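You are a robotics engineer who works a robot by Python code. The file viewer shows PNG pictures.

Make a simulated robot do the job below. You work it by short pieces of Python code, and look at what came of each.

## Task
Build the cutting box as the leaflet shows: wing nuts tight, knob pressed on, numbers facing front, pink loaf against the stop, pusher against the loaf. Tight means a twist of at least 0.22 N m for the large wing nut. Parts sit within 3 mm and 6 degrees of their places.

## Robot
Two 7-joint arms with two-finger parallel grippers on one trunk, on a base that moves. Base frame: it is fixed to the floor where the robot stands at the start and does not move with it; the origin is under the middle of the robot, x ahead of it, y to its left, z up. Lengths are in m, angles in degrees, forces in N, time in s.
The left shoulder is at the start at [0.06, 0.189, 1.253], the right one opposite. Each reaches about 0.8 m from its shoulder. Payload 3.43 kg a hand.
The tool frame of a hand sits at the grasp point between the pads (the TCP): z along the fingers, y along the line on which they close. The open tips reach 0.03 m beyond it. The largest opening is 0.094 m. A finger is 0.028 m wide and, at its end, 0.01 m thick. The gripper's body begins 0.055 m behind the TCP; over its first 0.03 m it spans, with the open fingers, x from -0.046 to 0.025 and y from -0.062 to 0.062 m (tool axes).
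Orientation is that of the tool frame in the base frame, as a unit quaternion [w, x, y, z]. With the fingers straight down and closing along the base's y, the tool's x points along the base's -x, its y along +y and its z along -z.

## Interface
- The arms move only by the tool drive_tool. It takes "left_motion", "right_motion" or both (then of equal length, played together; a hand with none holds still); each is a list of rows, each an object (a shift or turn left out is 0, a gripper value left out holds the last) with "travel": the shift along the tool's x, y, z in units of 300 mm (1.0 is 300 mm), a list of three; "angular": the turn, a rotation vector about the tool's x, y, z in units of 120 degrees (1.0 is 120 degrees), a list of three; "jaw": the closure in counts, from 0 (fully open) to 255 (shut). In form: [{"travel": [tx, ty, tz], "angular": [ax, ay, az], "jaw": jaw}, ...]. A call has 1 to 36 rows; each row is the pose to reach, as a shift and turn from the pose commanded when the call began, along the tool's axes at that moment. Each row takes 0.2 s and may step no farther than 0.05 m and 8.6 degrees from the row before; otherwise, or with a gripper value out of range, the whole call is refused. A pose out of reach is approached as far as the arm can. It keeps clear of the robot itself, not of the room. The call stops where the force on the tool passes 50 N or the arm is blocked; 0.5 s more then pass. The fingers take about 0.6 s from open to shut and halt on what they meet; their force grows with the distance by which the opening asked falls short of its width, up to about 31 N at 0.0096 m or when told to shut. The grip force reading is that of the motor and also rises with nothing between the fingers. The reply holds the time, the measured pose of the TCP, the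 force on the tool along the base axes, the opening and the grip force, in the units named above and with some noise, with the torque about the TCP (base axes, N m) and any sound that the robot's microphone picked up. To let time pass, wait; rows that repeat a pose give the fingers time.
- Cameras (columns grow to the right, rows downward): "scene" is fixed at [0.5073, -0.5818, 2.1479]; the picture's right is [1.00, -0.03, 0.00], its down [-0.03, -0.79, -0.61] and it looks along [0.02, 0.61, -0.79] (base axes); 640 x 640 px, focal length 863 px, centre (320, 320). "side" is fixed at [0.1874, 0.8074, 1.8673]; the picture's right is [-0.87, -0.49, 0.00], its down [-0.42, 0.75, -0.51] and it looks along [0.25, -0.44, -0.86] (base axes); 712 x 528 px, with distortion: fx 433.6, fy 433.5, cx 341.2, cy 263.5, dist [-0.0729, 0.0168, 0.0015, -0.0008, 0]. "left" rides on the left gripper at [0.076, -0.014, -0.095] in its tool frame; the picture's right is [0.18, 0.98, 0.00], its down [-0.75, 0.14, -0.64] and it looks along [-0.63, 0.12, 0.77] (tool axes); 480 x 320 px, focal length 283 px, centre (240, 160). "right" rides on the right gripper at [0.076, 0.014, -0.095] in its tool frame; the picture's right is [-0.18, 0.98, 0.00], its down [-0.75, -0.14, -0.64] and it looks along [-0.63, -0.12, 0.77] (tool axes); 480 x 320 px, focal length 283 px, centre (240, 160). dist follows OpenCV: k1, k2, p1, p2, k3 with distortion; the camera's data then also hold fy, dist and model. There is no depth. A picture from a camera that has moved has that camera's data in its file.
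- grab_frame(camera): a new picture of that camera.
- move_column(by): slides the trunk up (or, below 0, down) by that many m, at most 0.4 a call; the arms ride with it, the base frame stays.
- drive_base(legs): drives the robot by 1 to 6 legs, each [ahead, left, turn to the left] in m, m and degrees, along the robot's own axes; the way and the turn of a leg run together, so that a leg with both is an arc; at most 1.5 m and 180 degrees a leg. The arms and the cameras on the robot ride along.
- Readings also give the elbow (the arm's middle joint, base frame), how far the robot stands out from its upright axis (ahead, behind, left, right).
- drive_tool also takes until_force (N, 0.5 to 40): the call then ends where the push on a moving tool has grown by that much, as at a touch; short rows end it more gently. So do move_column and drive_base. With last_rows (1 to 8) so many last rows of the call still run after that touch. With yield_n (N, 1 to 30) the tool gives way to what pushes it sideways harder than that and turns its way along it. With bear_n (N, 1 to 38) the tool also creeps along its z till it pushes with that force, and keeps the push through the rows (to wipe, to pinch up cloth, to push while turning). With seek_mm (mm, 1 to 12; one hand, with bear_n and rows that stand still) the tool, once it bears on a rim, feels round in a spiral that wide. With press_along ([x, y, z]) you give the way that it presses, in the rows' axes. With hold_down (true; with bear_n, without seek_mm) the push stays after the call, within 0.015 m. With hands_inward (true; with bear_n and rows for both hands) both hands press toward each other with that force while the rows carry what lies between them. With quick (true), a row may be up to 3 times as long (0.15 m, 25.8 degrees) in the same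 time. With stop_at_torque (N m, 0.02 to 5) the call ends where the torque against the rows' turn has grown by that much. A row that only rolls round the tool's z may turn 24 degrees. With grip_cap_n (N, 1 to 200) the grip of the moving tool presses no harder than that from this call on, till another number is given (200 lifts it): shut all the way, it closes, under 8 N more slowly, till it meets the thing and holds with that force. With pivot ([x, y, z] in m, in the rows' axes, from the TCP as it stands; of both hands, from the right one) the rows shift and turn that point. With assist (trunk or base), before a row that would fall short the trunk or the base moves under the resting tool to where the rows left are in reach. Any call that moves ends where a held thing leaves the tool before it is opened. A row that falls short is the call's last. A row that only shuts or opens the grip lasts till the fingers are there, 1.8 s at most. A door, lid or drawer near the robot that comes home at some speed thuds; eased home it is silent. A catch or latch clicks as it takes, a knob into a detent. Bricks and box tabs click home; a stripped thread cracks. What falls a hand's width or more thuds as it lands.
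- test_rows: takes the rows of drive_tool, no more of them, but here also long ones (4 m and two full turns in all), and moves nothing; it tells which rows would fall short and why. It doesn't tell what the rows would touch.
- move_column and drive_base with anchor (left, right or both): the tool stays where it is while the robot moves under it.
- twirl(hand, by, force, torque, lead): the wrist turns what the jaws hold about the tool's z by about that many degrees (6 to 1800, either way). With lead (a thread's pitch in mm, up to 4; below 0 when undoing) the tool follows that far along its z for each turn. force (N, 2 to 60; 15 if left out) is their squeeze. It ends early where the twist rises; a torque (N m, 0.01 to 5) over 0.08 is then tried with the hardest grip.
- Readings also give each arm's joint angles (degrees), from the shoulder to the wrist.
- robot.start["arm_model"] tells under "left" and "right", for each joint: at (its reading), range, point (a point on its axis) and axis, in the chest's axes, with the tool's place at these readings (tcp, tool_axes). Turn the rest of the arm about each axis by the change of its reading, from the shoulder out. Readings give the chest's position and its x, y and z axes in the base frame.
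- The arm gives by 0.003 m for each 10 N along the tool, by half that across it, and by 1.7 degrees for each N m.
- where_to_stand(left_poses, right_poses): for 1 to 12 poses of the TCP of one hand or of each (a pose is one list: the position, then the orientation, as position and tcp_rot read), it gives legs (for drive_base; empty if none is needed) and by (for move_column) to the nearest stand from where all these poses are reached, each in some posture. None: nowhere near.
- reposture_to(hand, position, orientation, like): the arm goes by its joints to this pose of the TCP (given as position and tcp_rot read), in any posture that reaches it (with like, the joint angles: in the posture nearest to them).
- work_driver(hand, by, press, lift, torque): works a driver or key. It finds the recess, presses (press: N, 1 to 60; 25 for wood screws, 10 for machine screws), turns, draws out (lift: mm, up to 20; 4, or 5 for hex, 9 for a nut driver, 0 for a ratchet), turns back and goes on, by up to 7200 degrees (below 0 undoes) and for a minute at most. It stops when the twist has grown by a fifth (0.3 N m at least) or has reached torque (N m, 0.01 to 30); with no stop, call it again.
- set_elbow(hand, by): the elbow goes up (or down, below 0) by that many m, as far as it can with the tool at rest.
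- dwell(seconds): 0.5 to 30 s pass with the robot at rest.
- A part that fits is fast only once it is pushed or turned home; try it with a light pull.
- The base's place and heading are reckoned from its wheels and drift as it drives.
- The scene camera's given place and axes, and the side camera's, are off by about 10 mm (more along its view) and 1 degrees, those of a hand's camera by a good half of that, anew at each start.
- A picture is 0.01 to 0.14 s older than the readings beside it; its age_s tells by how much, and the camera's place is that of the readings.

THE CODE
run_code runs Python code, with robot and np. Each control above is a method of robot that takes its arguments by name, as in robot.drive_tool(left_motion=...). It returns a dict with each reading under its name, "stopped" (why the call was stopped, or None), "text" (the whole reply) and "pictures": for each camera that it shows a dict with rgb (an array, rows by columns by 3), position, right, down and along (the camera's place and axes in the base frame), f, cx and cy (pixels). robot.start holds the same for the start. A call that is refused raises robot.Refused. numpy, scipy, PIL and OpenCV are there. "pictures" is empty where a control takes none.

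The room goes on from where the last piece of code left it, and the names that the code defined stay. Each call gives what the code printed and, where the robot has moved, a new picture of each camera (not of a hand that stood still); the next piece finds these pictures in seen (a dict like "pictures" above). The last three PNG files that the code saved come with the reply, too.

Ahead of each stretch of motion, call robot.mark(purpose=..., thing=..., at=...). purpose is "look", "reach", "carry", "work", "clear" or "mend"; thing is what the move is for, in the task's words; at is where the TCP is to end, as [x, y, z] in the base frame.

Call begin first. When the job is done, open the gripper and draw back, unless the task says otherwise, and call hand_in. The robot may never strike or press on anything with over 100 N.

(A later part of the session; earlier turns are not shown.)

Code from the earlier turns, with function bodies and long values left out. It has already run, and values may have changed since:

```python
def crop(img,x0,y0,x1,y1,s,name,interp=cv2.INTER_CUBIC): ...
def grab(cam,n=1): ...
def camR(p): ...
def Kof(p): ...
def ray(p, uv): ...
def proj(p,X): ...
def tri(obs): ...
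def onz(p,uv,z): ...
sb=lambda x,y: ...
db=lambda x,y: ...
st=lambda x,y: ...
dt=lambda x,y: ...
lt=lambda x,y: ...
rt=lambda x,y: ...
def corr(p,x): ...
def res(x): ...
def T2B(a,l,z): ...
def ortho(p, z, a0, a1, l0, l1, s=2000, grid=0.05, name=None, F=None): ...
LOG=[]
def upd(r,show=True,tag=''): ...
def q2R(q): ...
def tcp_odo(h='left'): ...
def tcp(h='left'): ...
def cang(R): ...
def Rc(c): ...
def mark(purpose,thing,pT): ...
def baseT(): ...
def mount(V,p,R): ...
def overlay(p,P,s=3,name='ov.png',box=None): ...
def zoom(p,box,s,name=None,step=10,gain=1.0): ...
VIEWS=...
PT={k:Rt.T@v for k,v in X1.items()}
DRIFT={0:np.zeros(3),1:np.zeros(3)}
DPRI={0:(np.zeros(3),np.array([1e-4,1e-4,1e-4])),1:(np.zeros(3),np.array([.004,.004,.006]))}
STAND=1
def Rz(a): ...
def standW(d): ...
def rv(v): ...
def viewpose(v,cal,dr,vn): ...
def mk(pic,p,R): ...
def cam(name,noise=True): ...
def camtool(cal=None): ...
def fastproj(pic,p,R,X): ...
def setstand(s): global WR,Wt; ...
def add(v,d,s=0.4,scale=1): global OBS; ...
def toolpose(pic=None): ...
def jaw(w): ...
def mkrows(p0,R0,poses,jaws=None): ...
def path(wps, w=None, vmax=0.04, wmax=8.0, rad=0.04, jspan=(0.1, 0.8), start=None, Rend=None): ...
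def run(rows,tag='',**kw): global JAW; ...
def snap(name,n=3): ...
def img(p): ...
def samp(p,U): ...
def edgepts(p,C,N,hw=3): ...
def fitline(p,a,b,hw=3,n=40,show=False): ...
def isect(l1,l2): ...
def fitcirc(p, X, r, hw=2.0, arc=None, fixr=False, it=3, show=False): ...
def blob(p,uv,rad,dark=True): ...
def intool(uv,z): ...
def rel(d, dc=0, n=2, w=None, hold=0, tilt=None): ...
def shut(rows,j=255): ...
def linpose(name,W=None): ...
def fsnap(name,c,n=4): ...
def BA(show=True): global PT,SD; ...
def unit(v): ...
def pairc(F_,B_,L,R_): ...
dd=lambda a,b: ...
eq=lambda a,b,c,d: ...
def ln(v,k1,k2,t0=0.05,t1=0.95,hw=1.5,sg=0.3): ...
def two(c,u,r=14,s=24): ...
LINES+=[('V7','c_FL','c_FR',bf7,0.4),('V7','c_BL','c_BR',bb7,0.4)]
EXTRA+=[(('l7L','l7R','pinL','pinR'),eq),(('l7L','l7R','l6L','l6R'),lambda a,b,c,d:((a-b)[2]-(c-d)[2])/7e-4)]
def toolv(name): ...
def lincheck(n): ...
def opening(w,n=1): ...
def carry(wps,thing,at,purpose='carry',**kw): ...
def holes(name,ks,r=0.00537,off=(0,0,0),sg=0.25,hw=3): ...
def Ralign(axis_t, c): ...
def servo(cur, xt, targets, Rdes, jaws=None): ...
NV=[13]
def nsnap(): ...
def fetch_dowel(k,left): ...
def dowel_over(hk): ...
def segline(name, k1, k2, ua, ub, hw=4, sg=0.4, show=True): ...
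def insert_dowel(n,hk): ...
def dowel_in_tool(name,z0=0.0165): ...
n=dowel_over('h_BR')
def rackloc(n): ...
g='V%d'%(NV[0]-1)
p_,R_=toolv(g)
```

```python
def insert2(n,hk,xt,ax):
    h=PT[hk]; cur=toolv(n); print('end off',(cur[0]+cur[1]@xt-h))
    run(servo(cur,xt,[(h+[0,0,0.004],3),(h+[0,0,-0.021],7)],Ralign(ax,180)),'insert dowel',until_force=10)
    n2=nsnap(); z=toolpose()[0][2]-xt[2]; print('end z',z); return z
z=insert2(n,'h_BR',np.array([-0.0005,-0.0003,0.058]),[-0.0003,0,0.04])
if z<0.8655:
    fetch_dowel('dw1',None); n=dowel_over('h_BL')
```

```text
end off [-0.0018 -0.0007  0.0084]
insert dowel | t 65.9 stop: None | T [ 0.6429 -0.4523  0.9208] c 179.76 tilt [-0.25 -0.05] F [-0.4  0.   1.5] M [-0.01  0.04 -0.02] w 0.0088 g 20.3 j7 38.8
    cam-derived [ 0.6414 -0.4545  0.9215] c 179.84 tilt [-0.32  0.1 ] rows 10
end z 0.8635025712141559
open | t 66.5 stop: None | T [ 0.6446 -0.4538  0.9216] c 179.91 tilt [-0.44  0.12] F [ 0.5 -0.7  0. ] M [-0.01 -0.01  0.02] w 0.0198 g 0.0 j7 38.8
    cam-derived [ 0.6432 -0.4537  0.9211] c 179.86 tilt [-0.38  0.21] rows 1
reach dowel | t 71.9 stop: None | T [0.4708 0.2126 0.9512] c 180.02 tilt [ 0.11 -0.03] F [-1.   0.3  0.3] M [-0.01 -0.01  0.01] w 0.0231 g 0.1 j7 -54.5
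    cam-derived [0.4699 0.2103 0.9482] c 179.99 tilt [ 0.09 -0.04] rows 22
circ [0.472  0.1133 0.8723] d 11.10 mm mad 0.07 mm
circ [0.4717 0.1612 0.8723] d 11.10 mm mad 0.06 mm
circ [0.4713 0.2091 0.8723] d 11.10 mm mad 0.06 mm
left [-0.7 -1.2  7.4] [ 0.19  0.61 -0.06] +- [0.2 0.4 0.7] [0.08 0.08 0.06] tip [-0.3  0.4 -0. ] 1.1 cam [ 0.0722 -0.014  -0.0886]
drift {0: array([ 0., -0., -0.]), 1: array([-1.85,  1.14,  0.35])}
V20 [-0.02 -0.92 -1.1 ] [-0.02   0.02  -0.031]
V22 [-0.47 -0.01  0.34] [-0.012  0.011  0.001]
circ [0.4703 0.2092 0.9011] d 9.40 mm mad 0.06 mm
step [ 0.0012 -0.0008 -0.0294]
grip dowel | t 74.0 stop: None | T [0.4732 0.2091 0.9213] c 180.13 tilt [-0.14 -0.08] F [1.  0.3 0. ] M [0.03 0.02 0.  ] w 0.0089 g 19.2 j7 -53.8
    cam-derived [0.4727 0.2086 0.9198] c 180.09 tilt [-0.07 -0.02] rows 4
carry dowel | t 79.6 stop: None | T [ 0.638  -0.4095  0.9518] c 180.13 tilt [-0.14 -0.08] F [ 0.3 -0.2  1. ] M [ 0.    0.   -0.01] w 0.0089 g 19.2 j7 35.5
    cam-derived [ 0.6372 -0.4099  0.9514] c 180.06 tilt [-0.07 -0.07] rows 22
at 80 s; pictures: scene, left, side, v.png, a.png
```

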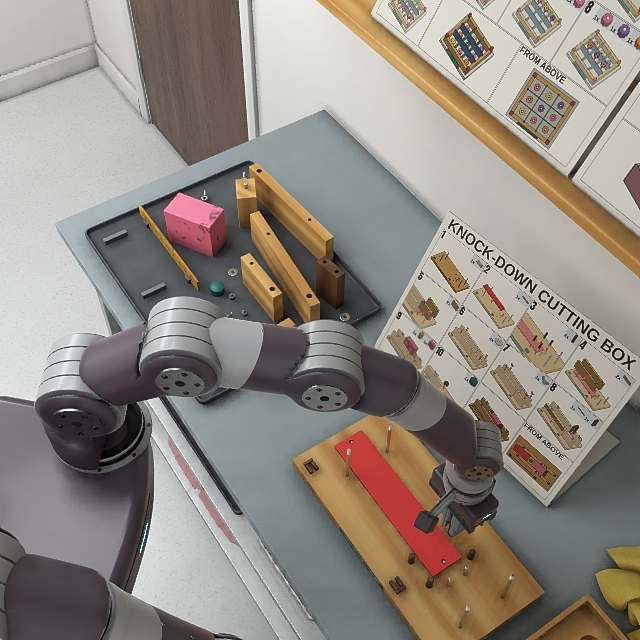

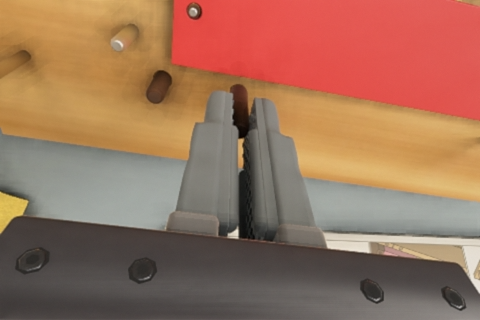

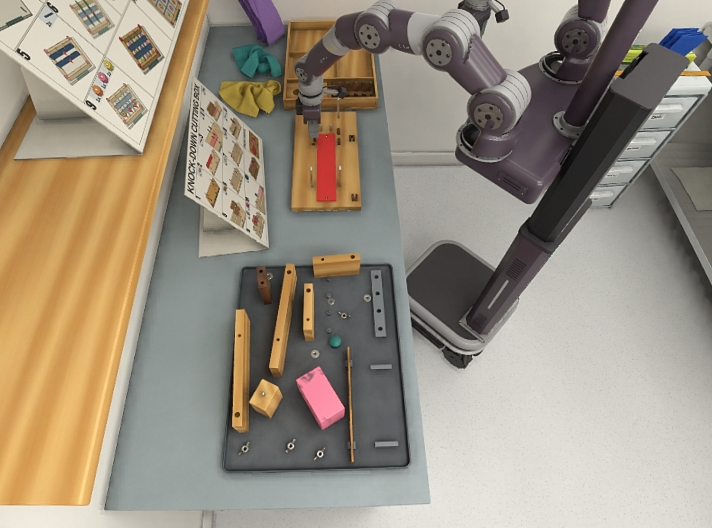

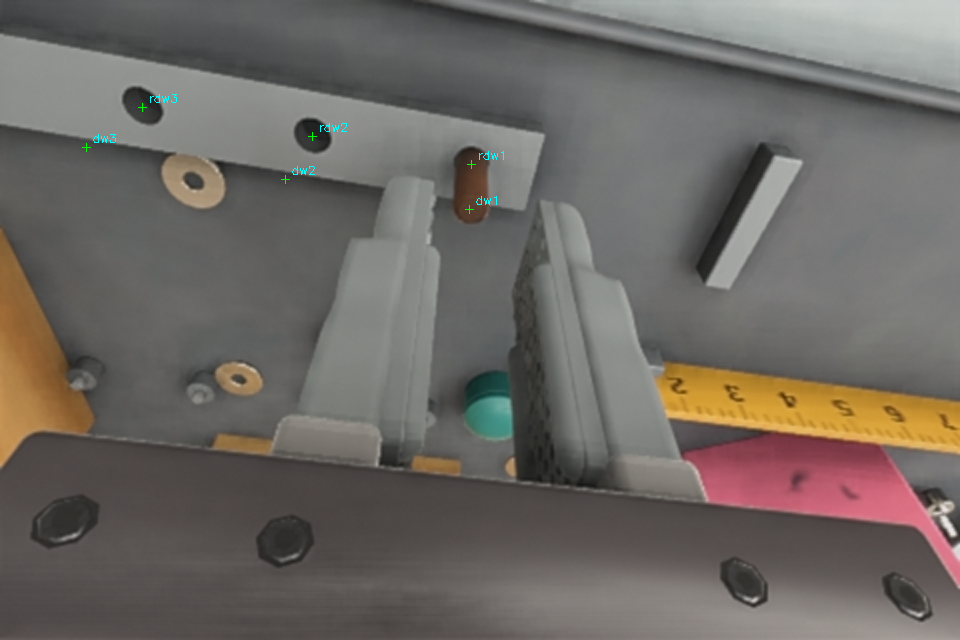

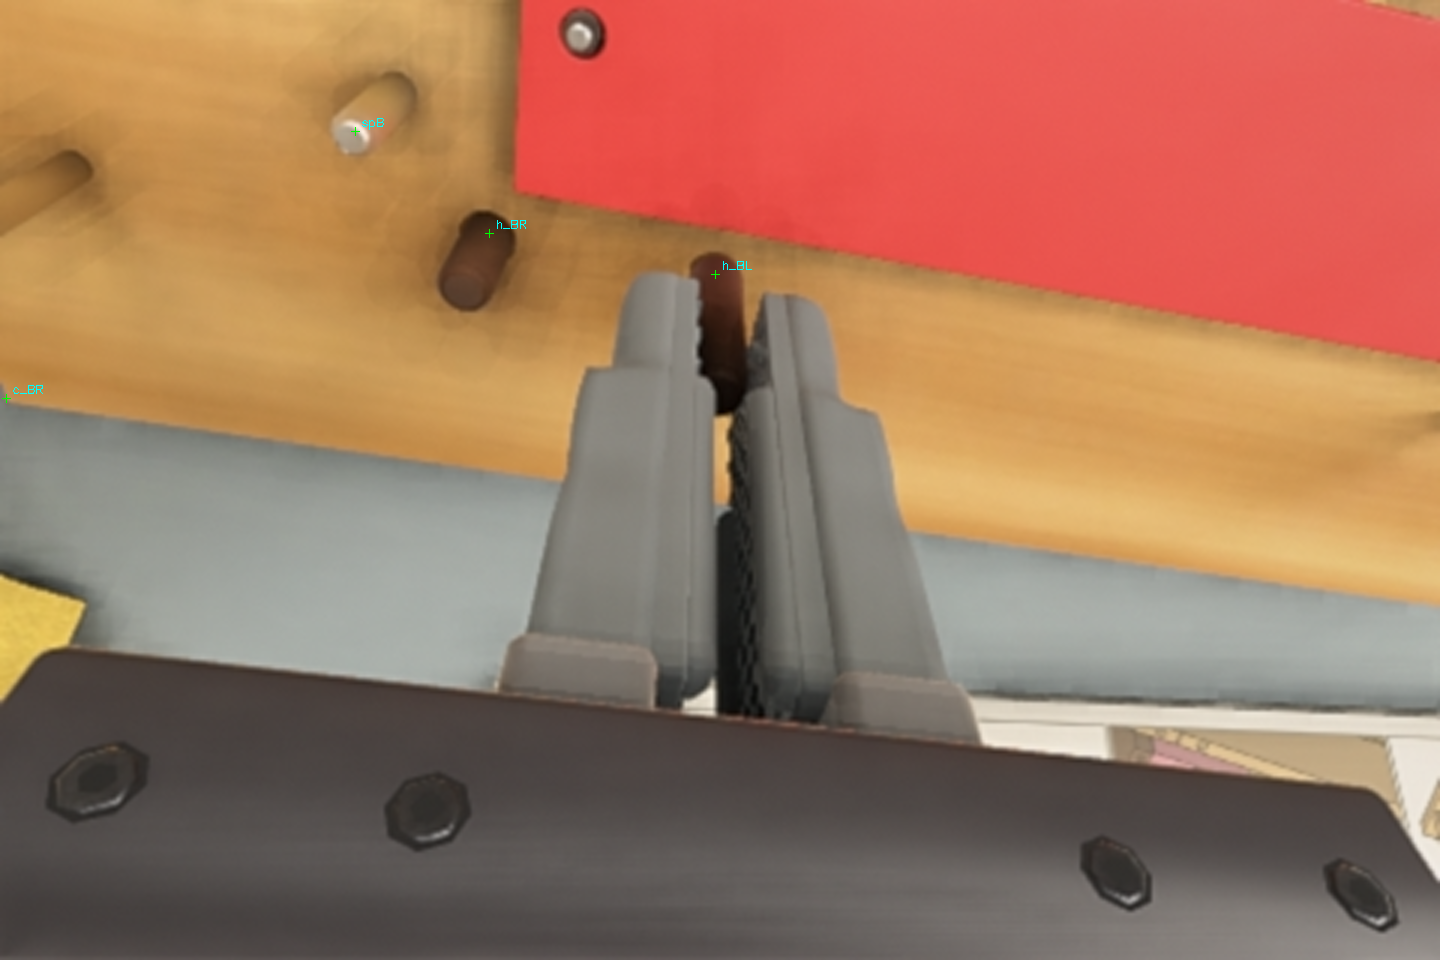

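```python
g='V%d'%(NV[0]-1); rackloc(g)
holes(n,{'h_BR':(110,230)},off=np.array([0.001,-0.0007,0]))
segline(n,'c_BL','c_BR',8,180); segline(n,'c_BL','c_BR',310,475)
add(n,{'spB':(350/3,138/3),'pinRt':(578/3,35.5/3)},0.4); add('V20',{'pinRt':(849/3,79.5/3)},0.4); add('V13',{'pinRt':(173.5,170)},0.5)
EXTRA.append((('pinRt','pinR'),lambda a,b:(a-b)[:2]/2e-4))
BA(); p_,R_=toolv(g); top=R_.T@(PT['dw1']-p_); print('top',top,'hole',R_.T@(PT['rdw1']-p_))
Xb,Xt=dowel_in_tool(n,z0=top[2]); print(toolv(n)[0],PT['h_BL'],PT['pinRt'],PT['sBRt'])
```

```text
circ [0.4718 0.1132 0.8723] d 11.10 mm mad 0.04 mm
circ [0.4714 0.1611 0.8723] d 11.10 mm mad 0.05 mm
circ [ 0.6421 -0.4542  0.8813] d 10.74 mm mad 0.06 mm
line mad 0.1 g 16.7
line mad 0.1 g 13.3
left [-0.7 -1.2  7.3] [ 0.18  0.6  -0.06] +- [0.2 0.4 0.7] [0.08 0.08 0.06] tip [-0.3  0.4 -0. ] 1.1 cam [ 0.0722 -0.014  -0.0886]
drift {0: array([ 0., -0., -0.]), 1: array([-1.87,  1.14,  0.35])}
V23 [-0.26  0.04  0.18] [-0.003  0.005 -0.007]
V24 [-0.56  0.39 -0.38] [ 0.009  0.002 -0.041]
top [0.0021 0.0001 0.0179] hole [0.0015 0.0005 0.0477]
x 0.0015 spread 0.0001
x 0.0016 spread 0.0001
[ 0.6366 -0.4096  0.951 ] [ 0.6413 -0.409   0.8814] [ 0.6008 -0.439   0.8867] [ 0.6413 -0.529   0.9665]
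at 80 s; pictures: none, as the robot has not moved
```

```python
z=insert2(n,'h_BL',np.array([0.0014,-0.0002,0.058]),[-0.0003,0,0.04])
for k in('LW1big','LW1sm','LW2big','LW2sm','SW1big','SW1sm','SW2big','SW2sm','stop1','stop2','pushpin','sFLt','sBLt','sFRt','sBRt','h_FL','h_BL','h_FR','h_BR','nut1','nut2','nut3','w1','w2','w3','w4','loafA','loafB','loafC','loafD'): print(k,PT[k])
print(baseT())
```

```text
end off [-0.0062 -0.0009  0.0116]
insert dowel | t 82.0 stop: None | T [ 0.6453 -0.4072  0.9225] c 180.01 tilt [-0.47  0.01] F [-2.9  2.3  5. ] M [0.13 0.04 0.03] w 0.0089 g 19.7 j7 34.6
    cam-derived [ 0.644  -0.4095  0.9205] c 180.07 tilt [-0.46 -0.03] rows 10
end z 0.8624887687470834
LW1big [0.7855 0.4195 0.9374]
LW1sm [0.7969 0.2451 0.9374]
LW2big [0.6909 0.0822 0.9373]
LW2sm [0.7087 0.2561 0.9374]
SW1big [0.6427 0.1331 0.9373]
SW1sm [0.6426 0.2081 0.9373]
SW2big [0.5337 0.0416 0.9373]
SW2sm [0.6085 0.0476 0.9373]
stop1 [0.7507 0.1214 0.9573]
stop2 [0.756  0.0901 0.9573]
pushpin [0.7311 0.3797 0.9589]
sFLt [ 0.5605 -0.2342  0.9664]
sBLt [ 0.6415 -0.2342  0.9664]
sFRt [ 0.5603 -0.529   0.9665]
sBRt [ 0.6413 -0.529   0.9665]
h_FL [ 0.5604 -0.409   0.8815]
h_BL [ 0.6413 -0.409   0.8814]
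h_FR [ 0.5604 -0.4539  0.8815]
h_BR [ 0.6413 -0.4539  0.8814]
nut1 [0.5579 0.1713 0.8714]
nut2 [0.6792 0.475  0.8714]
nut3 [0.6169 0.4901 0.8714]
w1 [0.629  0.2656 0.8646]
w2 [0.59   0.1283 0.8646]
w3 [0.4973 0.1206 0.8646]
w4 [0.7521 0.0518 0.8646]
loafA [0.6648 0.3518 0.9479]
loafB [0.6169 0.3215 0.948 ]
loafC [0.5641 0.4115 0.9485]
loafD [0.6112 0.4367 0.951 ]
(np.float64(0.058393448115597255), np.float64(-0.20805341345290418), np.float64(-45.06713637412565))
at 82 s; pictures: scene, left, side
```

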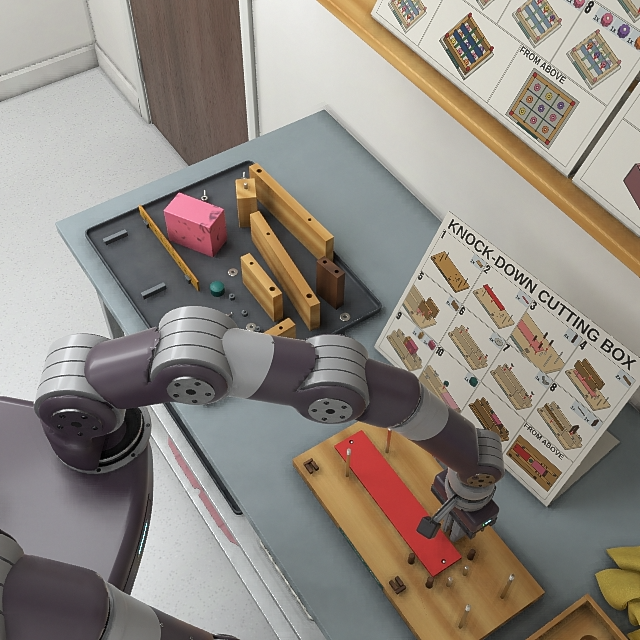

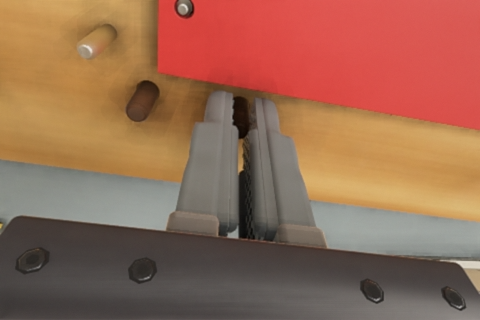

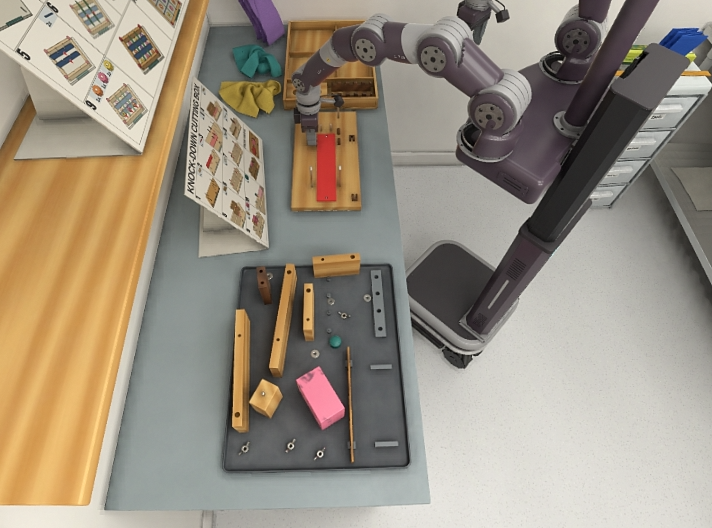

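```python
def armT(a,l,h):
    return np.array([a,l])+Rz(np.radians(h))[:2,:2]@[0.06,0.189]
def legto(a1,l1,h1,show=True):
    a,l,h=baseT(); dB=Rz(-np.radians(h))[:2,:2]@[a1-a,l1-l]; t=np.radians(h1-h)+1e-9
    Vm=lambda ts:np.array([[np.sin(ts),-(1-np.cos(ts))],[1-np.cos(ts),np.sin(ts)]])/t
    leg=np.linalg.solve(Vm(t),dB)
    if show:
        for s in np.linspace(0,1,6):
            q=Rz(np.radians(h))[:2,:2]@Vm(t*s)@leg+[a,l]; hh=np.radians(h)+t*s
            print(q,round(np.degrees(hh),1),'box corner a %.3f'%(q[0]+0.23*abs(np.cos(hh))+0.22*abs(np.sin(hh))))
    return [float(leg[0]),float(leg[1]),float(h1-h)]
d=fsnap('Dx','side')
for uv,z in(((589,207),0),((612,205),0),((623,72),0.75),((700,72),0.75),((655,150),0.1),((712,230),0.1),((660,140),0)): print(uv,z,onz(d,uv,z))
print('wheel',onz(d,(466,366),0.04),onz(d,(441,352),0.04),'plate',[onz(d,u,0.26) for u in((407,275),(408,300),(447,241))])
leg=legto(0.098,0.109,-75); print(leg,armT(0.098,0.109,-75))
zoom(d,(390,220,540,380),7,'a.png');
```

```text
(589, 207) 0 [-0.8332 -0.825   0.    ]
(612, 205) 0 [-0.9737 -0.8387 -0.    ]
(623, 72) 0.75 [-0.6638 -0.9765  0.75  ]
(700, 72) 0.75 [-1.0285 -0.9924  0.75  ]
(655, 150) 0.1 [-1.3062 -1.1674  0.1   ]
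(712, 230) 0.1 [-1.3907 -0.5977  0.1   ]
(660, 140) 0 [-1.4842 -1.3555  0.    ]
wheel [0.0211 0.0597 0.04  ] [ 0.122  -0.0059  0.04  ] plate [array([ 0.2765, -0.273 ,  0.26  ]), array([ 0.2835, -0.1564,  0.26  ]), array([ 0.0811, -0.4416,  0.26  ])]
[ 0.0584 -0.2081] -45.1 box corner a 0.377
[ 0.0529 -0.1437] -51.1 box corner a 0.369
[ 0.0542 -0.0791] -57.0 box corner a 0.364
[ 0.0622 -0.015 ] -63.0 box corner a 0.363
[0.0769 0.0479] -69.0 box corner a 0.365
[0.098 0.109] -75.0 box corner a 0.370
[-0.2578077888217123, 0.1948864042056589, -29.932863625874347] [0.2961 0.1   ]
at 82 s; pictures: a.png
```

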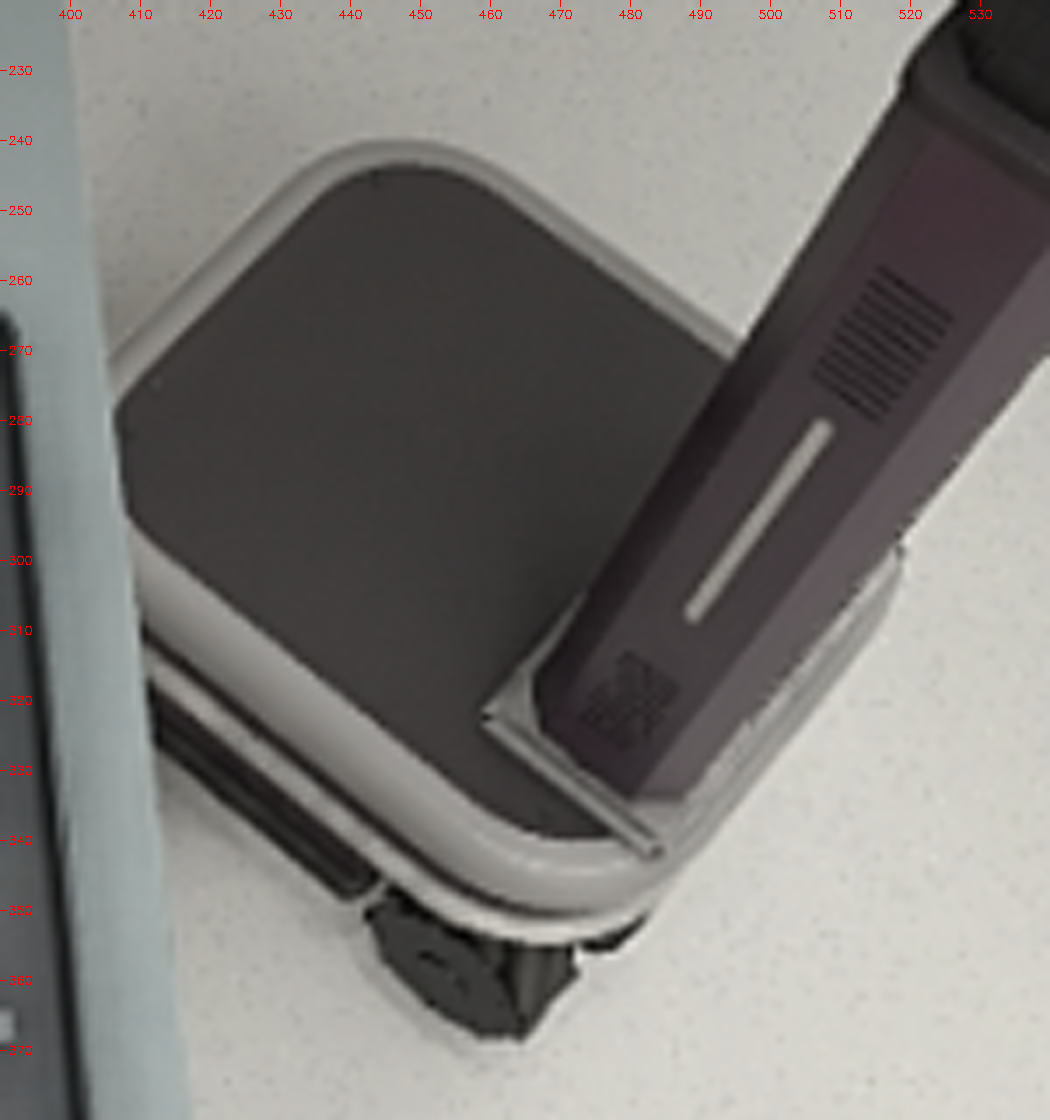

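```python
def predrive(pT,c,stand):
    # pose before the drive that rides to pT,c
    a,l,h=baseT(); dh=stand[2]-h
    q=Rz(-np.radians(dh))[:2,:2]@(np.array(pT[:2])-stand[:2])+[a,l]; return (q[0],q[1],pT[2],c-dh)
def drive(stand):
    global STAND
    leg=legto(*stand,show=False); r=upd(robot.drive_base(legs=[leg]),tag='drive')
    s=STAND+1; DRIFT[s]=DRIFT[STAND].copy(); DPRI[s]=(DRIFT[STAND].copy(),np.array([.01,.01,.015])); STAND=s; setstand(s); print('base',np.round(baseT(),4))
def wallgrip(sm,big,dist):
    u=unit((PT[sm]-PT[big])*[1,1,0]); return PT[sm]-u*dist,np.degrees(np.arctan2(u[1],u[0]))%360
g,cc=wallgrip('LW2sm','LW2big',0.035); print(g,cc)
A=np.array([0.098,0.109,-75]); hov=[g[0],g[1],1.015]
q=predrive(hov,cc,A); print(q)
p,R=toolpose(); mark('clear','dowel',[p[0],p[1],1.015]); run(opening(0.020),'open')
carry([(p[0],p[1],1.02,None),(0.57,-0.1,1.02,150),q],'long wall',hov,'reach',w=0.04,rad=0.05)
drive(A); n=nsnap(); overlay(cam(n),{k:PT[k] for k in PT if k.startswith(('LW','SW','w','stop','nut'))},3,'a.png');
```

```text
[0.7051 0.2213 0.9374] 84.13660633534546
(np.float64(0.5285269248119534), np.float64(0.19218045704984849), 1.015, np.float64(114.06946996121981))
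open | t 83.5 stop: None | T [ 0.6455 -0.4071  0.9224] c 180.01 tilt [-0.47  0.01] F [ 0.6 -0.4  0. ] M [-0.    0.04  0.01] w 0.0199 g 0.0 j7 34.8
    cam-derived [ 0.6441 -0.4094  0.9204] c 180.06 tilt [-0.4  -0.03] rows 1
reach long wall | t 88.6 stop: None | T [0.5348 0.1932 1.0154] c 113.89 tilt [0.26 0.23] F [ 0.5 -0.1 -0.7] M [-0.    0.01 -0.04] w 0.0401 g 0.1 j7 -112.3
    cam-derived [0.5343 0.1931 1.0149] c 113.82 tilt [0.28 0.2 ] rows 20
drive | t 91.2 stop: None | T [0.724  0.1889 1.0156] c 81.81 tilt [0.36 0.05] F [-0.2  0.5 -0.1] M [0.01 0.01 0.03] w 0.0401 g 0.2 j7 -112.3
base [  0.1082   0.0999 -77.0671]
at 91 s; pictures: scene, right, left, side, a.png
```

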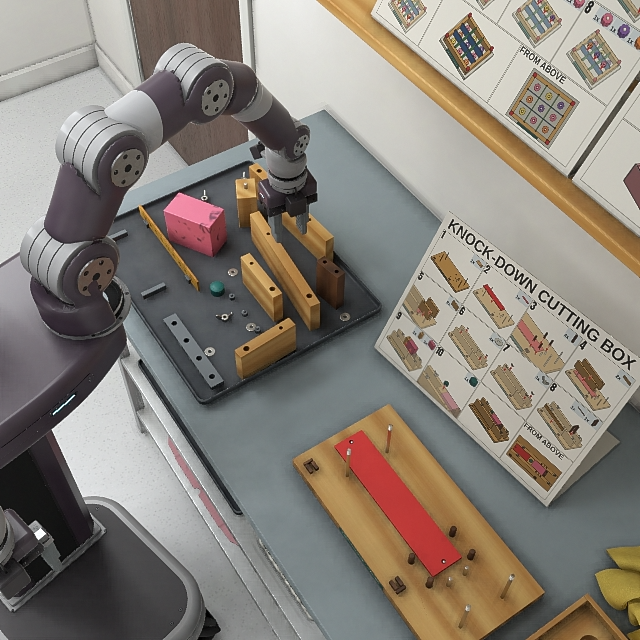

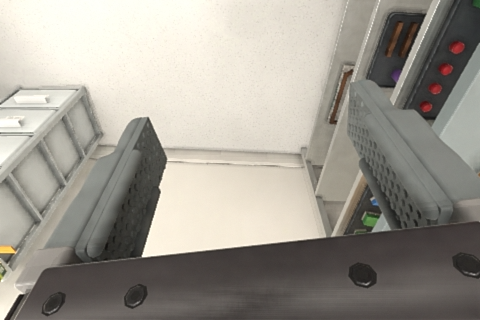

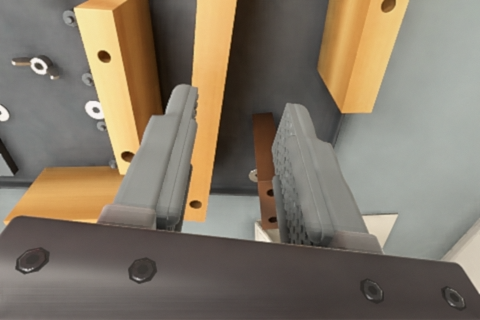

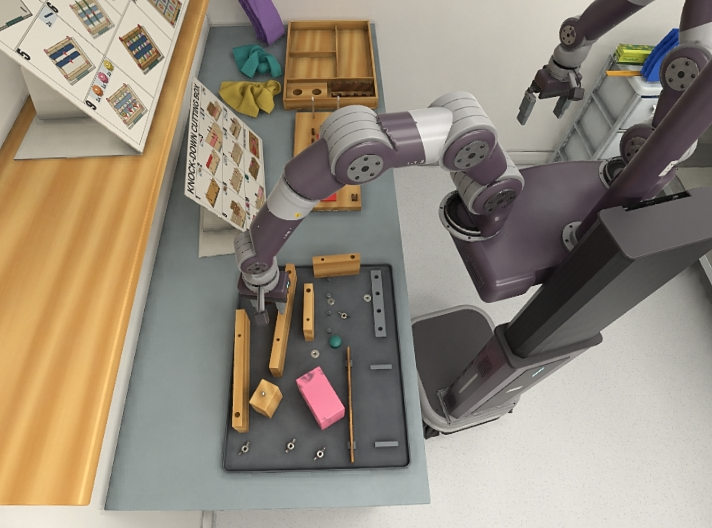

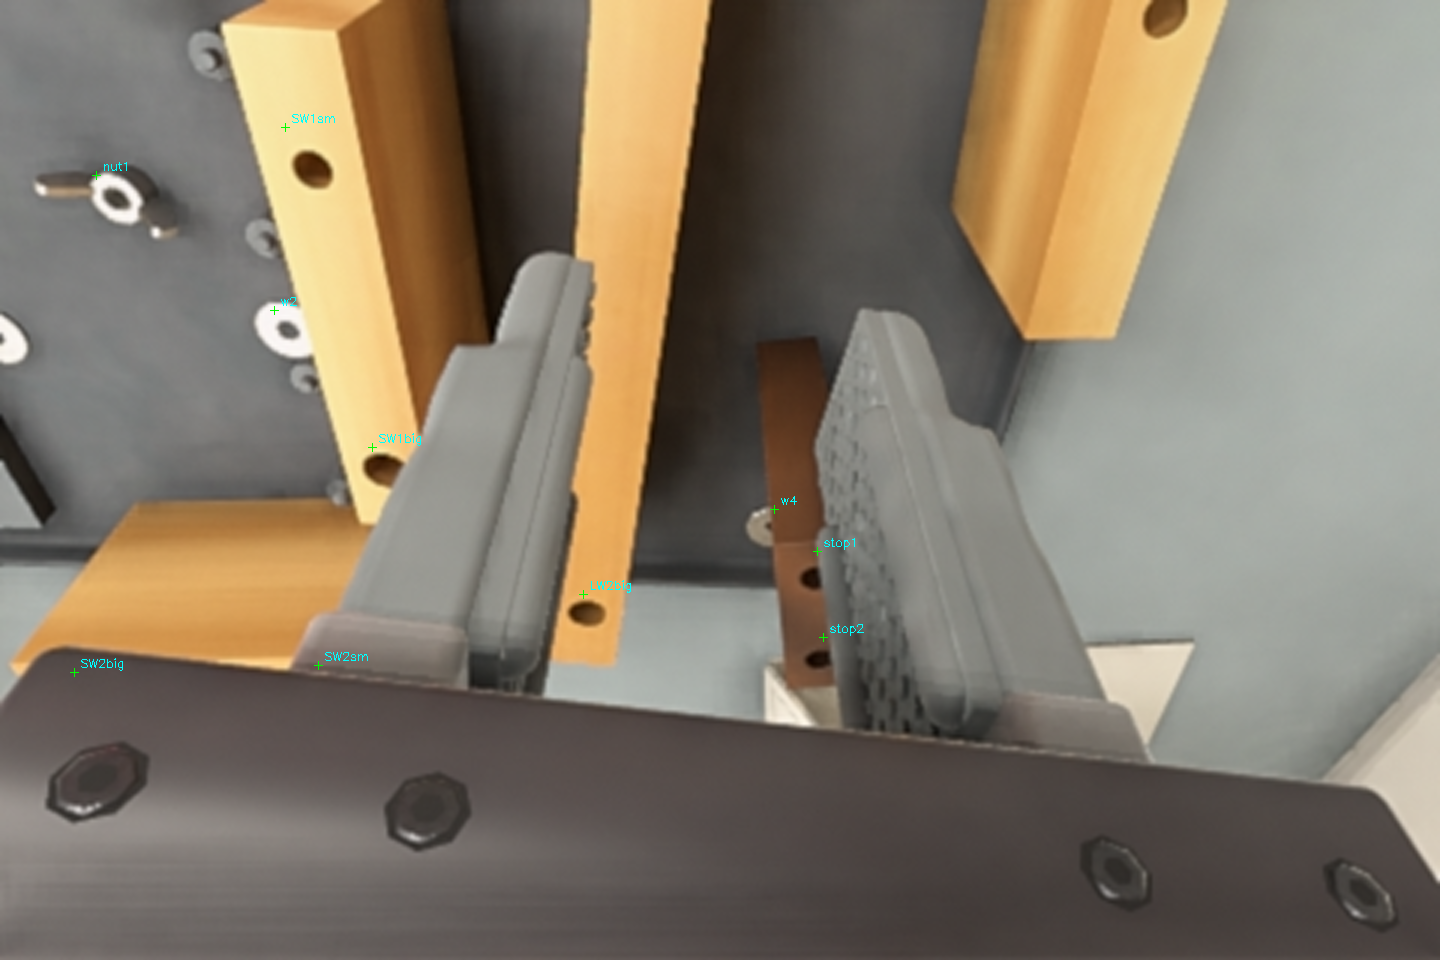

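```python
add(n,{'SW1sm':(312/3,169/3),'LW2big':(587/3,613/3),'LW1sm':(1165/3,17/3),'nut1':(116/3,199/3),'w2':(287/3,329/3),'stop1':(812/3,578/3),'stop2':(818/3,659/3)},0.7)
BA(False); c=cam(n)
for k,r,arc in(('SW1sm',0.004,None),('LW2big',0.0055,None),('LW1sm',0.004,(-170,-10)),('SW1big',0.0055,(60,240))):
    u,X,rr=fitcirc(c,PT[k],r,hw=2.5,arc=arc,fixr=False,show=True); add(n,{k:u},0.3)
BA(); c=cam(n)
z=PT['LW2sm'][2]
for l in(fitline(c,(197,3),(192.5,80),show=True),fitline(c,(236.5,3),(205.5,218),show=True)): print([onz(c,u,z) for u in l])
print('end',[onz(c,u,z) for u in fitline(c,(187,220.5),(203,221.5),show=True)])
for k in('LW2sm','LW2big','LW1sm','stop1','stop2','w2','w4','nut1'): print(k,PT[k])
print(toolv(n)[0],cang(toolv(n)[1]),baseT())
```

```text
circ [0.6426 0.208  0.9372] d 7.23 mm mad 0.02 mm
circ [0.6913 0.0819 0.9372] d 10.74 mm mad 0.10 mm
circ [0.7969 0.245  0.9373] d 7.43 mm mad 0.05 mm
circ [0.6428 0.1329 0.9372] d 10.62 mm mad 0.00 mm
left [-0.6 -1.2  7.2] [ 0.18  0.59 -0.06] +- [0.2 0.4 0.7] [0.08 0.08 0.06] tip [-0.3  0.4 -0.1] 1.1 cam [ 0.0722 -0.0139 -0.0887]
drift {1: array([-2.04,  1.06,  0.33]), 2: array([-0.89,  6.68,  1.37])}
V24 [-0.56  0.4  -0.39] [ 0.011  0.002 -0.042]
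V26 [0.01 0.04 0.76] [-0.025  0.02   0.012]
line mad 0.1 g 67.8
line mad 0.11 g 76.7
[array([0.6969, 0.2393, 0.9372]), array([0.6925, 0.1969, 0.9372])]
[array([0.7174, 0.2406, 0.9372]), array([0.6993, 0.064 , 0.9372])]
line mad 0.1 g 11.6
end [array([0.6821, 0.0591, 0.9372]), array([0.6968, 0.0579, 0.9372])]
LW2sm [0.7086 0.256  0.9372]
LW2big [0.6909 0.0821 0.9372]
LW1sm [0.7968 0.2448 0.9372]
stop1 [0.7502 0.1211 0.9572]
stop2 [0.7558 0.0898 0.9573]
w2 [0.5901 0.1282 0.8644]
w4 [0.752  0.0516 0.8645]
nut1 [0.5578 0.1712 0.8713]
[0.7203 0.1986 1.0137] 82.74583118418668 (np.float64(0.1075080247345787), np.float64(0.0985283787404415), np.float64(-76.05121376067657))
at 91 s; pictures: none, as the robot has not moved
```

```python
g,cc=wallgrip('LW2sm','LW2big',0.035); tg=np.array([g[0],g[1],0.925])
mark('reach','long wall',tg)
run(path([(g[0],g[1],0.985,cc),(g[0],g[1],0.927,cc)],start=toolv(n),rad=0.012,vmax=0.03),'down')
n=nsnap(); c=cam(n); overlay(c,{k:PT[k] for k in PT if k.startswith(('LW','SW','w','stop','nut'))},3,'a.png');
```

```text
down | t 93.2 stop: stopped in row 6 (left hand): the force on the tool passed its limit at 52 N (the readings are from after the stop); the commanded pose is now the measured one | T [0.7115 0.2227 0.9703] c 84.32 tilt [-0.87 -0.07] F [-1.7  0.3  6.6] M [0.04 0.22 0.05] w 0.0405 g 1.0 j7 -113.4
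    ['stopped in row 6 (left hand): the force on the tool passed its limit at 52 N (the readings are from after the stop); the commanded pose is now the measured one']
    cam-derived [0.7096 0.2224 0.9696] c 84.23 tilt [-0.69  0.14] rows 6
at 93 s; hardest force stop 52 N; pictures: scene, left, side, a.png
```

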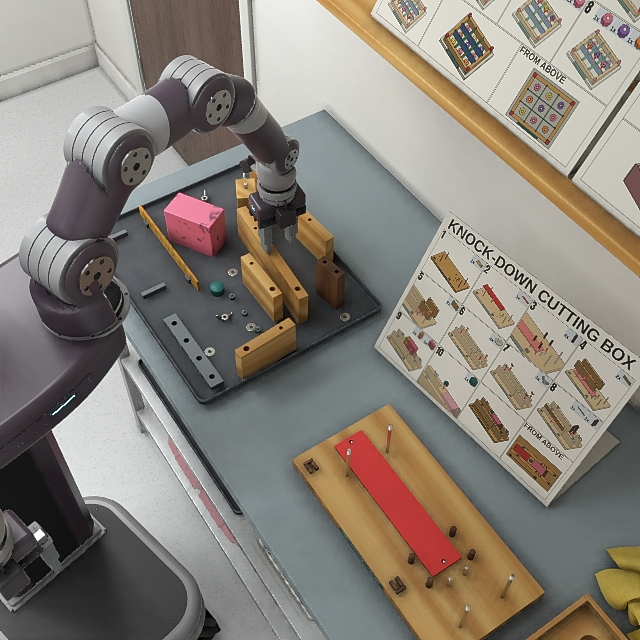

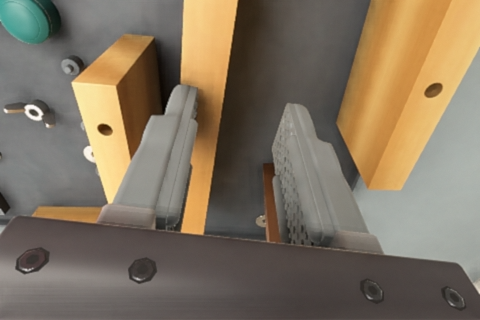

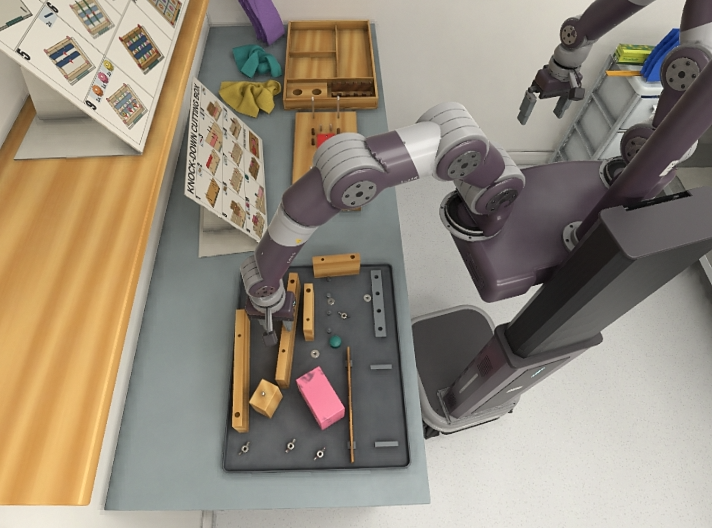

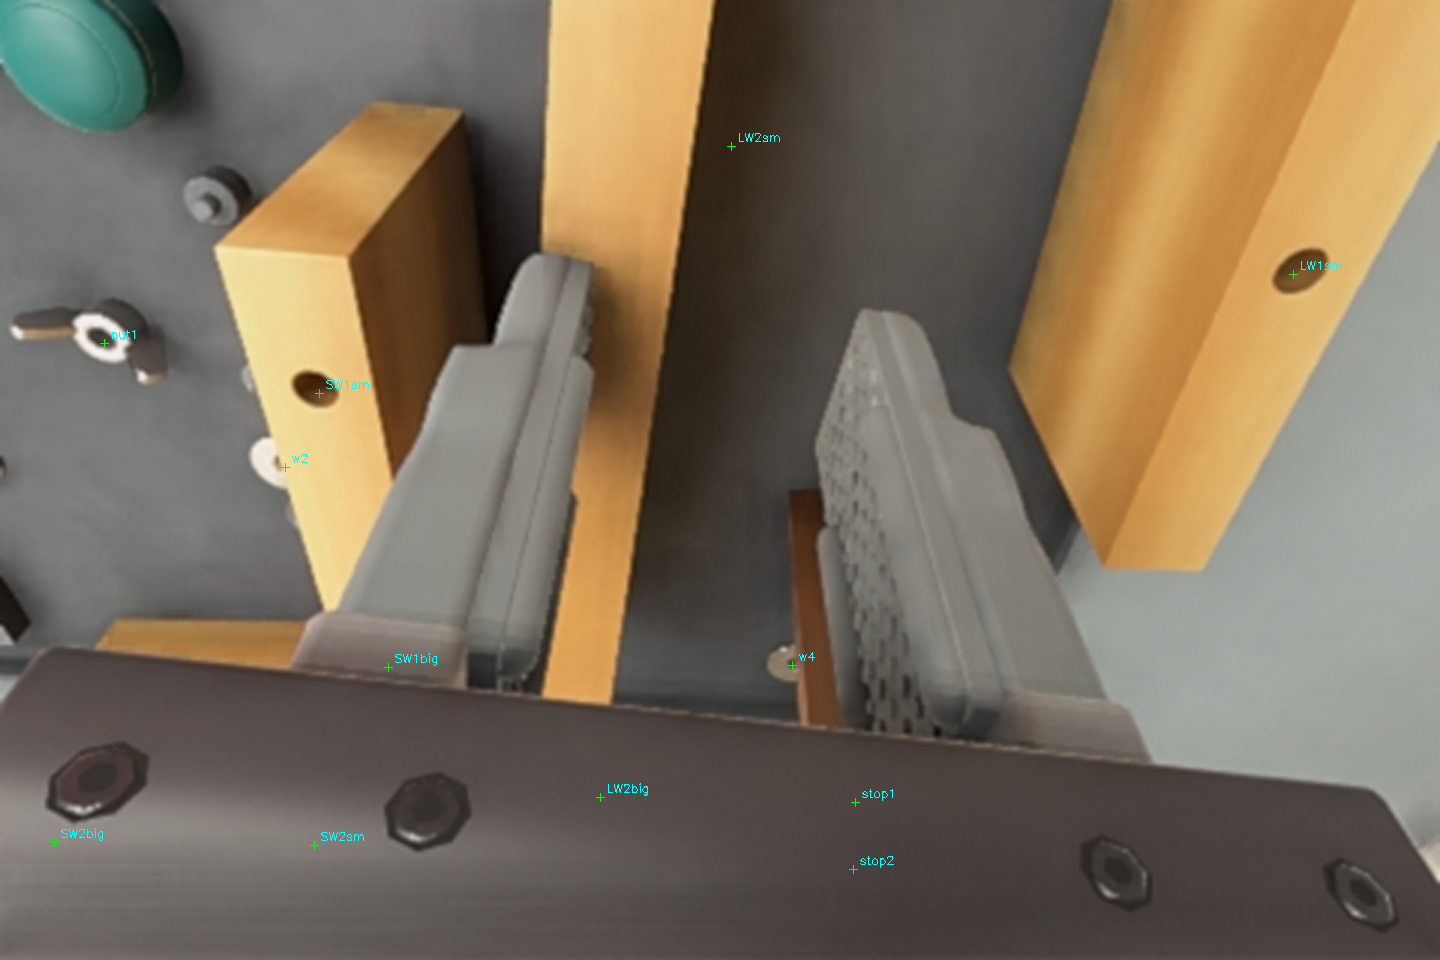

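```python
for t,r in LOG[-3:]:
    print(t,r['clock'],r['left_position'],r['left_joint angles'],r['chest position'],r['left_elbow'],r['trunk travel left (down, up)'])
print(LOG[-1][1].keys())
rows=path([(g[0],g[1],0.985,cc),(g[0],g[1],0.927,cc)],start=toolv('V26'),rad=0.012,vmax=0.03)
for r in rows: print((np.array(r['travel'])*300).round(1),(np.array(r['angular'])*120).round(2))
s=fsnap('Sx','scene'); d=fsnap('Dx','side')
zoom(s,(200,150,360,340),6,'a.png'); zoom(d,(220,250,330,420),7,'b.png');
```

```text
reach long wall 88.6 [0.3644, 0.4397, 1.0154] [91.0, 33.8, 38.6, 73.4, 0.1, 33.8, -112.3] [0.1564, -0.1465, 1.2785] [0.3216, 0.2606, 1.4255] [-0.851, 0.139]
drive 91.2 [0.5298, 0.5316, 1.0156] [91.1, 33.8, 38.6, 73.4, 0.1, 33.8, -112.3] [0.0414, 0.1443, 1.2786] [0.3983, 0.4045, 1.4265] [-0.851, 0.139]
down 93.2 [0.5091, 0.5478, 0.9703] [94.2, 41.0, 39.1, 69.5, -0.6, 31.1, -113.4] [0.0402, 0.1442, 1.2784] [0.3987, 0.4242, 1.3921] [-0.853, 0.137]
dict_keys(['stopped', 'text', 'clock', 'left_position', 'left_tcp_rot', 'left_wrist_force', 'left_ft_torque', 'left_grip_width', 'left_finger_force', 'left_joint angles', 'left_elbow', 'right_position', 'right_tcp_rot', 'right_wrist_force', 'right_ft_torque', 'right_grip_width', 'right_finger_force', 'right_joint angles', 'right_elbow', "left joints allow a turn about the tool's z of", 'trunk travel left (down, up)', 'robot x, y, heading', 'stands out', 'chest position', 'chest axes', 'stops so far', 'stopped in row 6 (left hand)'])
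[ 3.3 -2.9  4.5] [ 0.02  0.   -0.22]
[ 11.9 -10.6  16.7] [ 0.07  0.01 -0.82]
[ 20.4 -18.2  39.4] [ 0.15  0.03 -1.41]
[ 20.5 -18.3  65.6] [ 0.22  0.04 -1.41]
[ 20.5 -18.4  81.3] [ 0.27  0.04 -1.41]
[ 20.5 -18.4  86.6] [ 0.29  0.04 -1.41]
at 93 s; pictures: a.png, b.png
```

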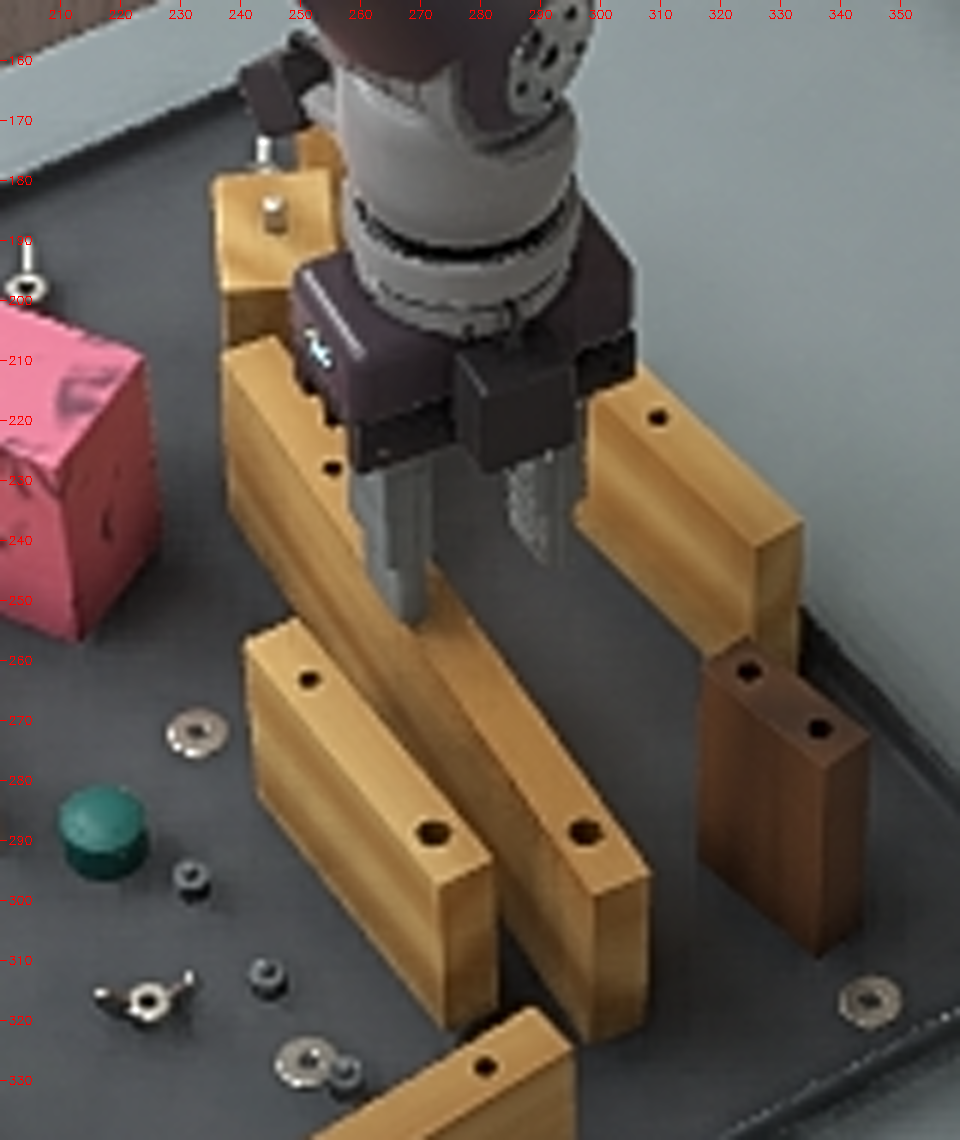

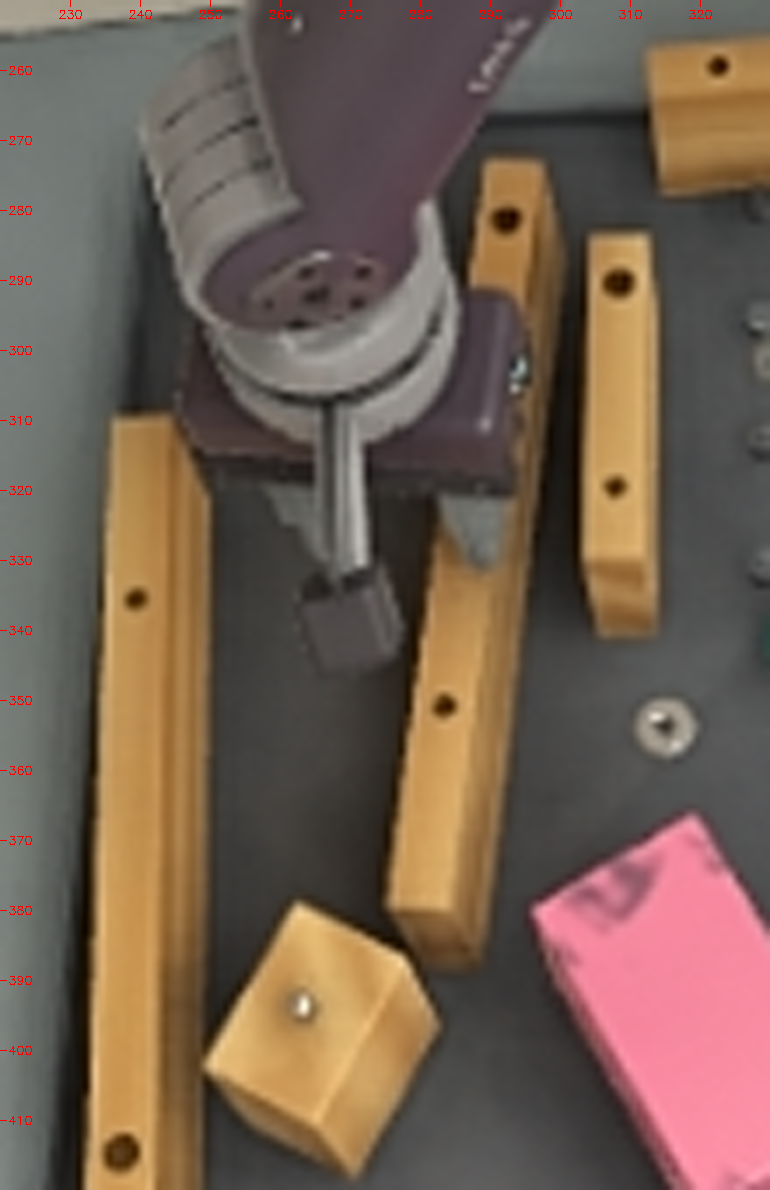

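```python
s=fsnap('S27','scene'); d=fsnap('D27','side')
add('S27',{'L2big':blob(s,(297.3,288.6),5),'L2sm':blob(s,(255.3,228),3.2)},0.25); add('D27',{'L2big':blob(d,(292.3,281.2),4),'L2sm':blob(d,(283.4,350.8),3.5)},0.25)
c=cam(n)
for k,r,arc in(('SW1sm',0.0036,None),('LW1sm',0.0036,None)):
    u,X,rr=fitcirc(c,PT[k],r,hw=3.5,arc=arc,show=True); add(n,{k:u},0.3)
add(n,{'nut1':(100/3,337/3)},0.4)
BA(); print(PT['L2sm'],PT['L2big'],PT['L2sm']-PT['LW2sm'],PT['L2big']-PT['LW2big'])
c=cam(n); z=PT['LW2sm'][2]
for l in(fitline(c,(183.7,3),(180.7,80),show=True),fitline(c,(238,3),(204,230),show=True)): print([onz(c,u,z) for u in l])
print(toolv(n)[0],cang(toolv(n)[1]))
for k in('pushpin','SW1big','SW1sm','stop1','LW1big'): print(k,proj(s,PT[k]),proj(d,PT[k]))
```

```text
circ [0.642  0.2089 0.9372] d 7.29 mm mad 0.05 mm
circ [0.7976 0.2454 0.9372] d 7.49 mm mad 0.05 mm
left [-0.6 -1.3  7.3] [ 0.17  0.59 -0.06] +- [0.2 0.4 0.7] [0.08 0.08 0.06] tip [-0.3  0.4 -0.1] 1.1 cam [ 0.0722 -0.0139 -0.0886]
drift {1: array([-1.98,  1.12,  0.32]), 2: array([-0.48,  5.65,  1.47])}
V26 [-0.02  0.58  0.98] [ 0.009  0.004 -0.053]
V27 [ 0.03 -0.54 -0.73] [-0.034  0.027  0.066]
[0.6953 0.2825 0.9379] [0.6819 0.1081 0.9372] [-0.0134  0.0265  0.0005] [-0.009   0.026  -0.0001]
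line mad 0.09 g 63.9
line mad 0.09 g 58.1
[array([0.6842, 0.2697, 0.9374]), array([0.6818, 0.2387, 0.9374])]
[array([0.7046, 0.2717, 0.9374]), array([0.6939, 0.1296, 0.9374])]
[0.7097 0.2211 0.9689] 84.39874453651933
pushpin [[245.6755 184.2461]] [[263.0179 392.7004]]
SW1big [[272.3667 288.8692]] [[308.3674 290.3643]]
SW1sm [[251.6065 263.2421]] [[307.8402 319.4817]]
stop1 [[324.7649 261.9944]] [[262.4347 282.8182]]
LW1big [[259.3129 170.9074]] [[237.3188 414.7079]]
at 93 s; pictures: none, as the robot has not moved
```

```python
g,cc=wallgrip('L2sm','L2big',0.030); print(g,cc)
cur=toolv(n); p_=cur[0]
mark('mend','long wall',[g[0],g[1],0.976])
run(path([(p_[0],p_[1],0.978,None),(g[0],g[1],0.976,cc)],start=cur,rad=0.004,vmax=0.012,w=0.034),'lift off')
n=nsnap(); c=cam(n); overlay(c,{k:PT[k] for k in PT if k.startswith(('L2','LW1','SW','w','stop','nut'))},3,'a.png');
```

```text
[0.693  0.2525 0.9379] 85.60861848225159
lift off | t 95.0 stop: None | T [0.6946 0.2536 0.9782] c 85.40 tilt [ 0.57 -0.34] F [ 0.2 -0.5 -0.3] M [-0.   -0.01 -0.02] w 0.0344 g 0.0 j7 -118.8
    cam-derived [0.6926 0.2517 0.9767] c 85.50 tilt [ 0.39 -0.35] rows 6
at 95 s; pictures: scene, left, side, a.png
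```

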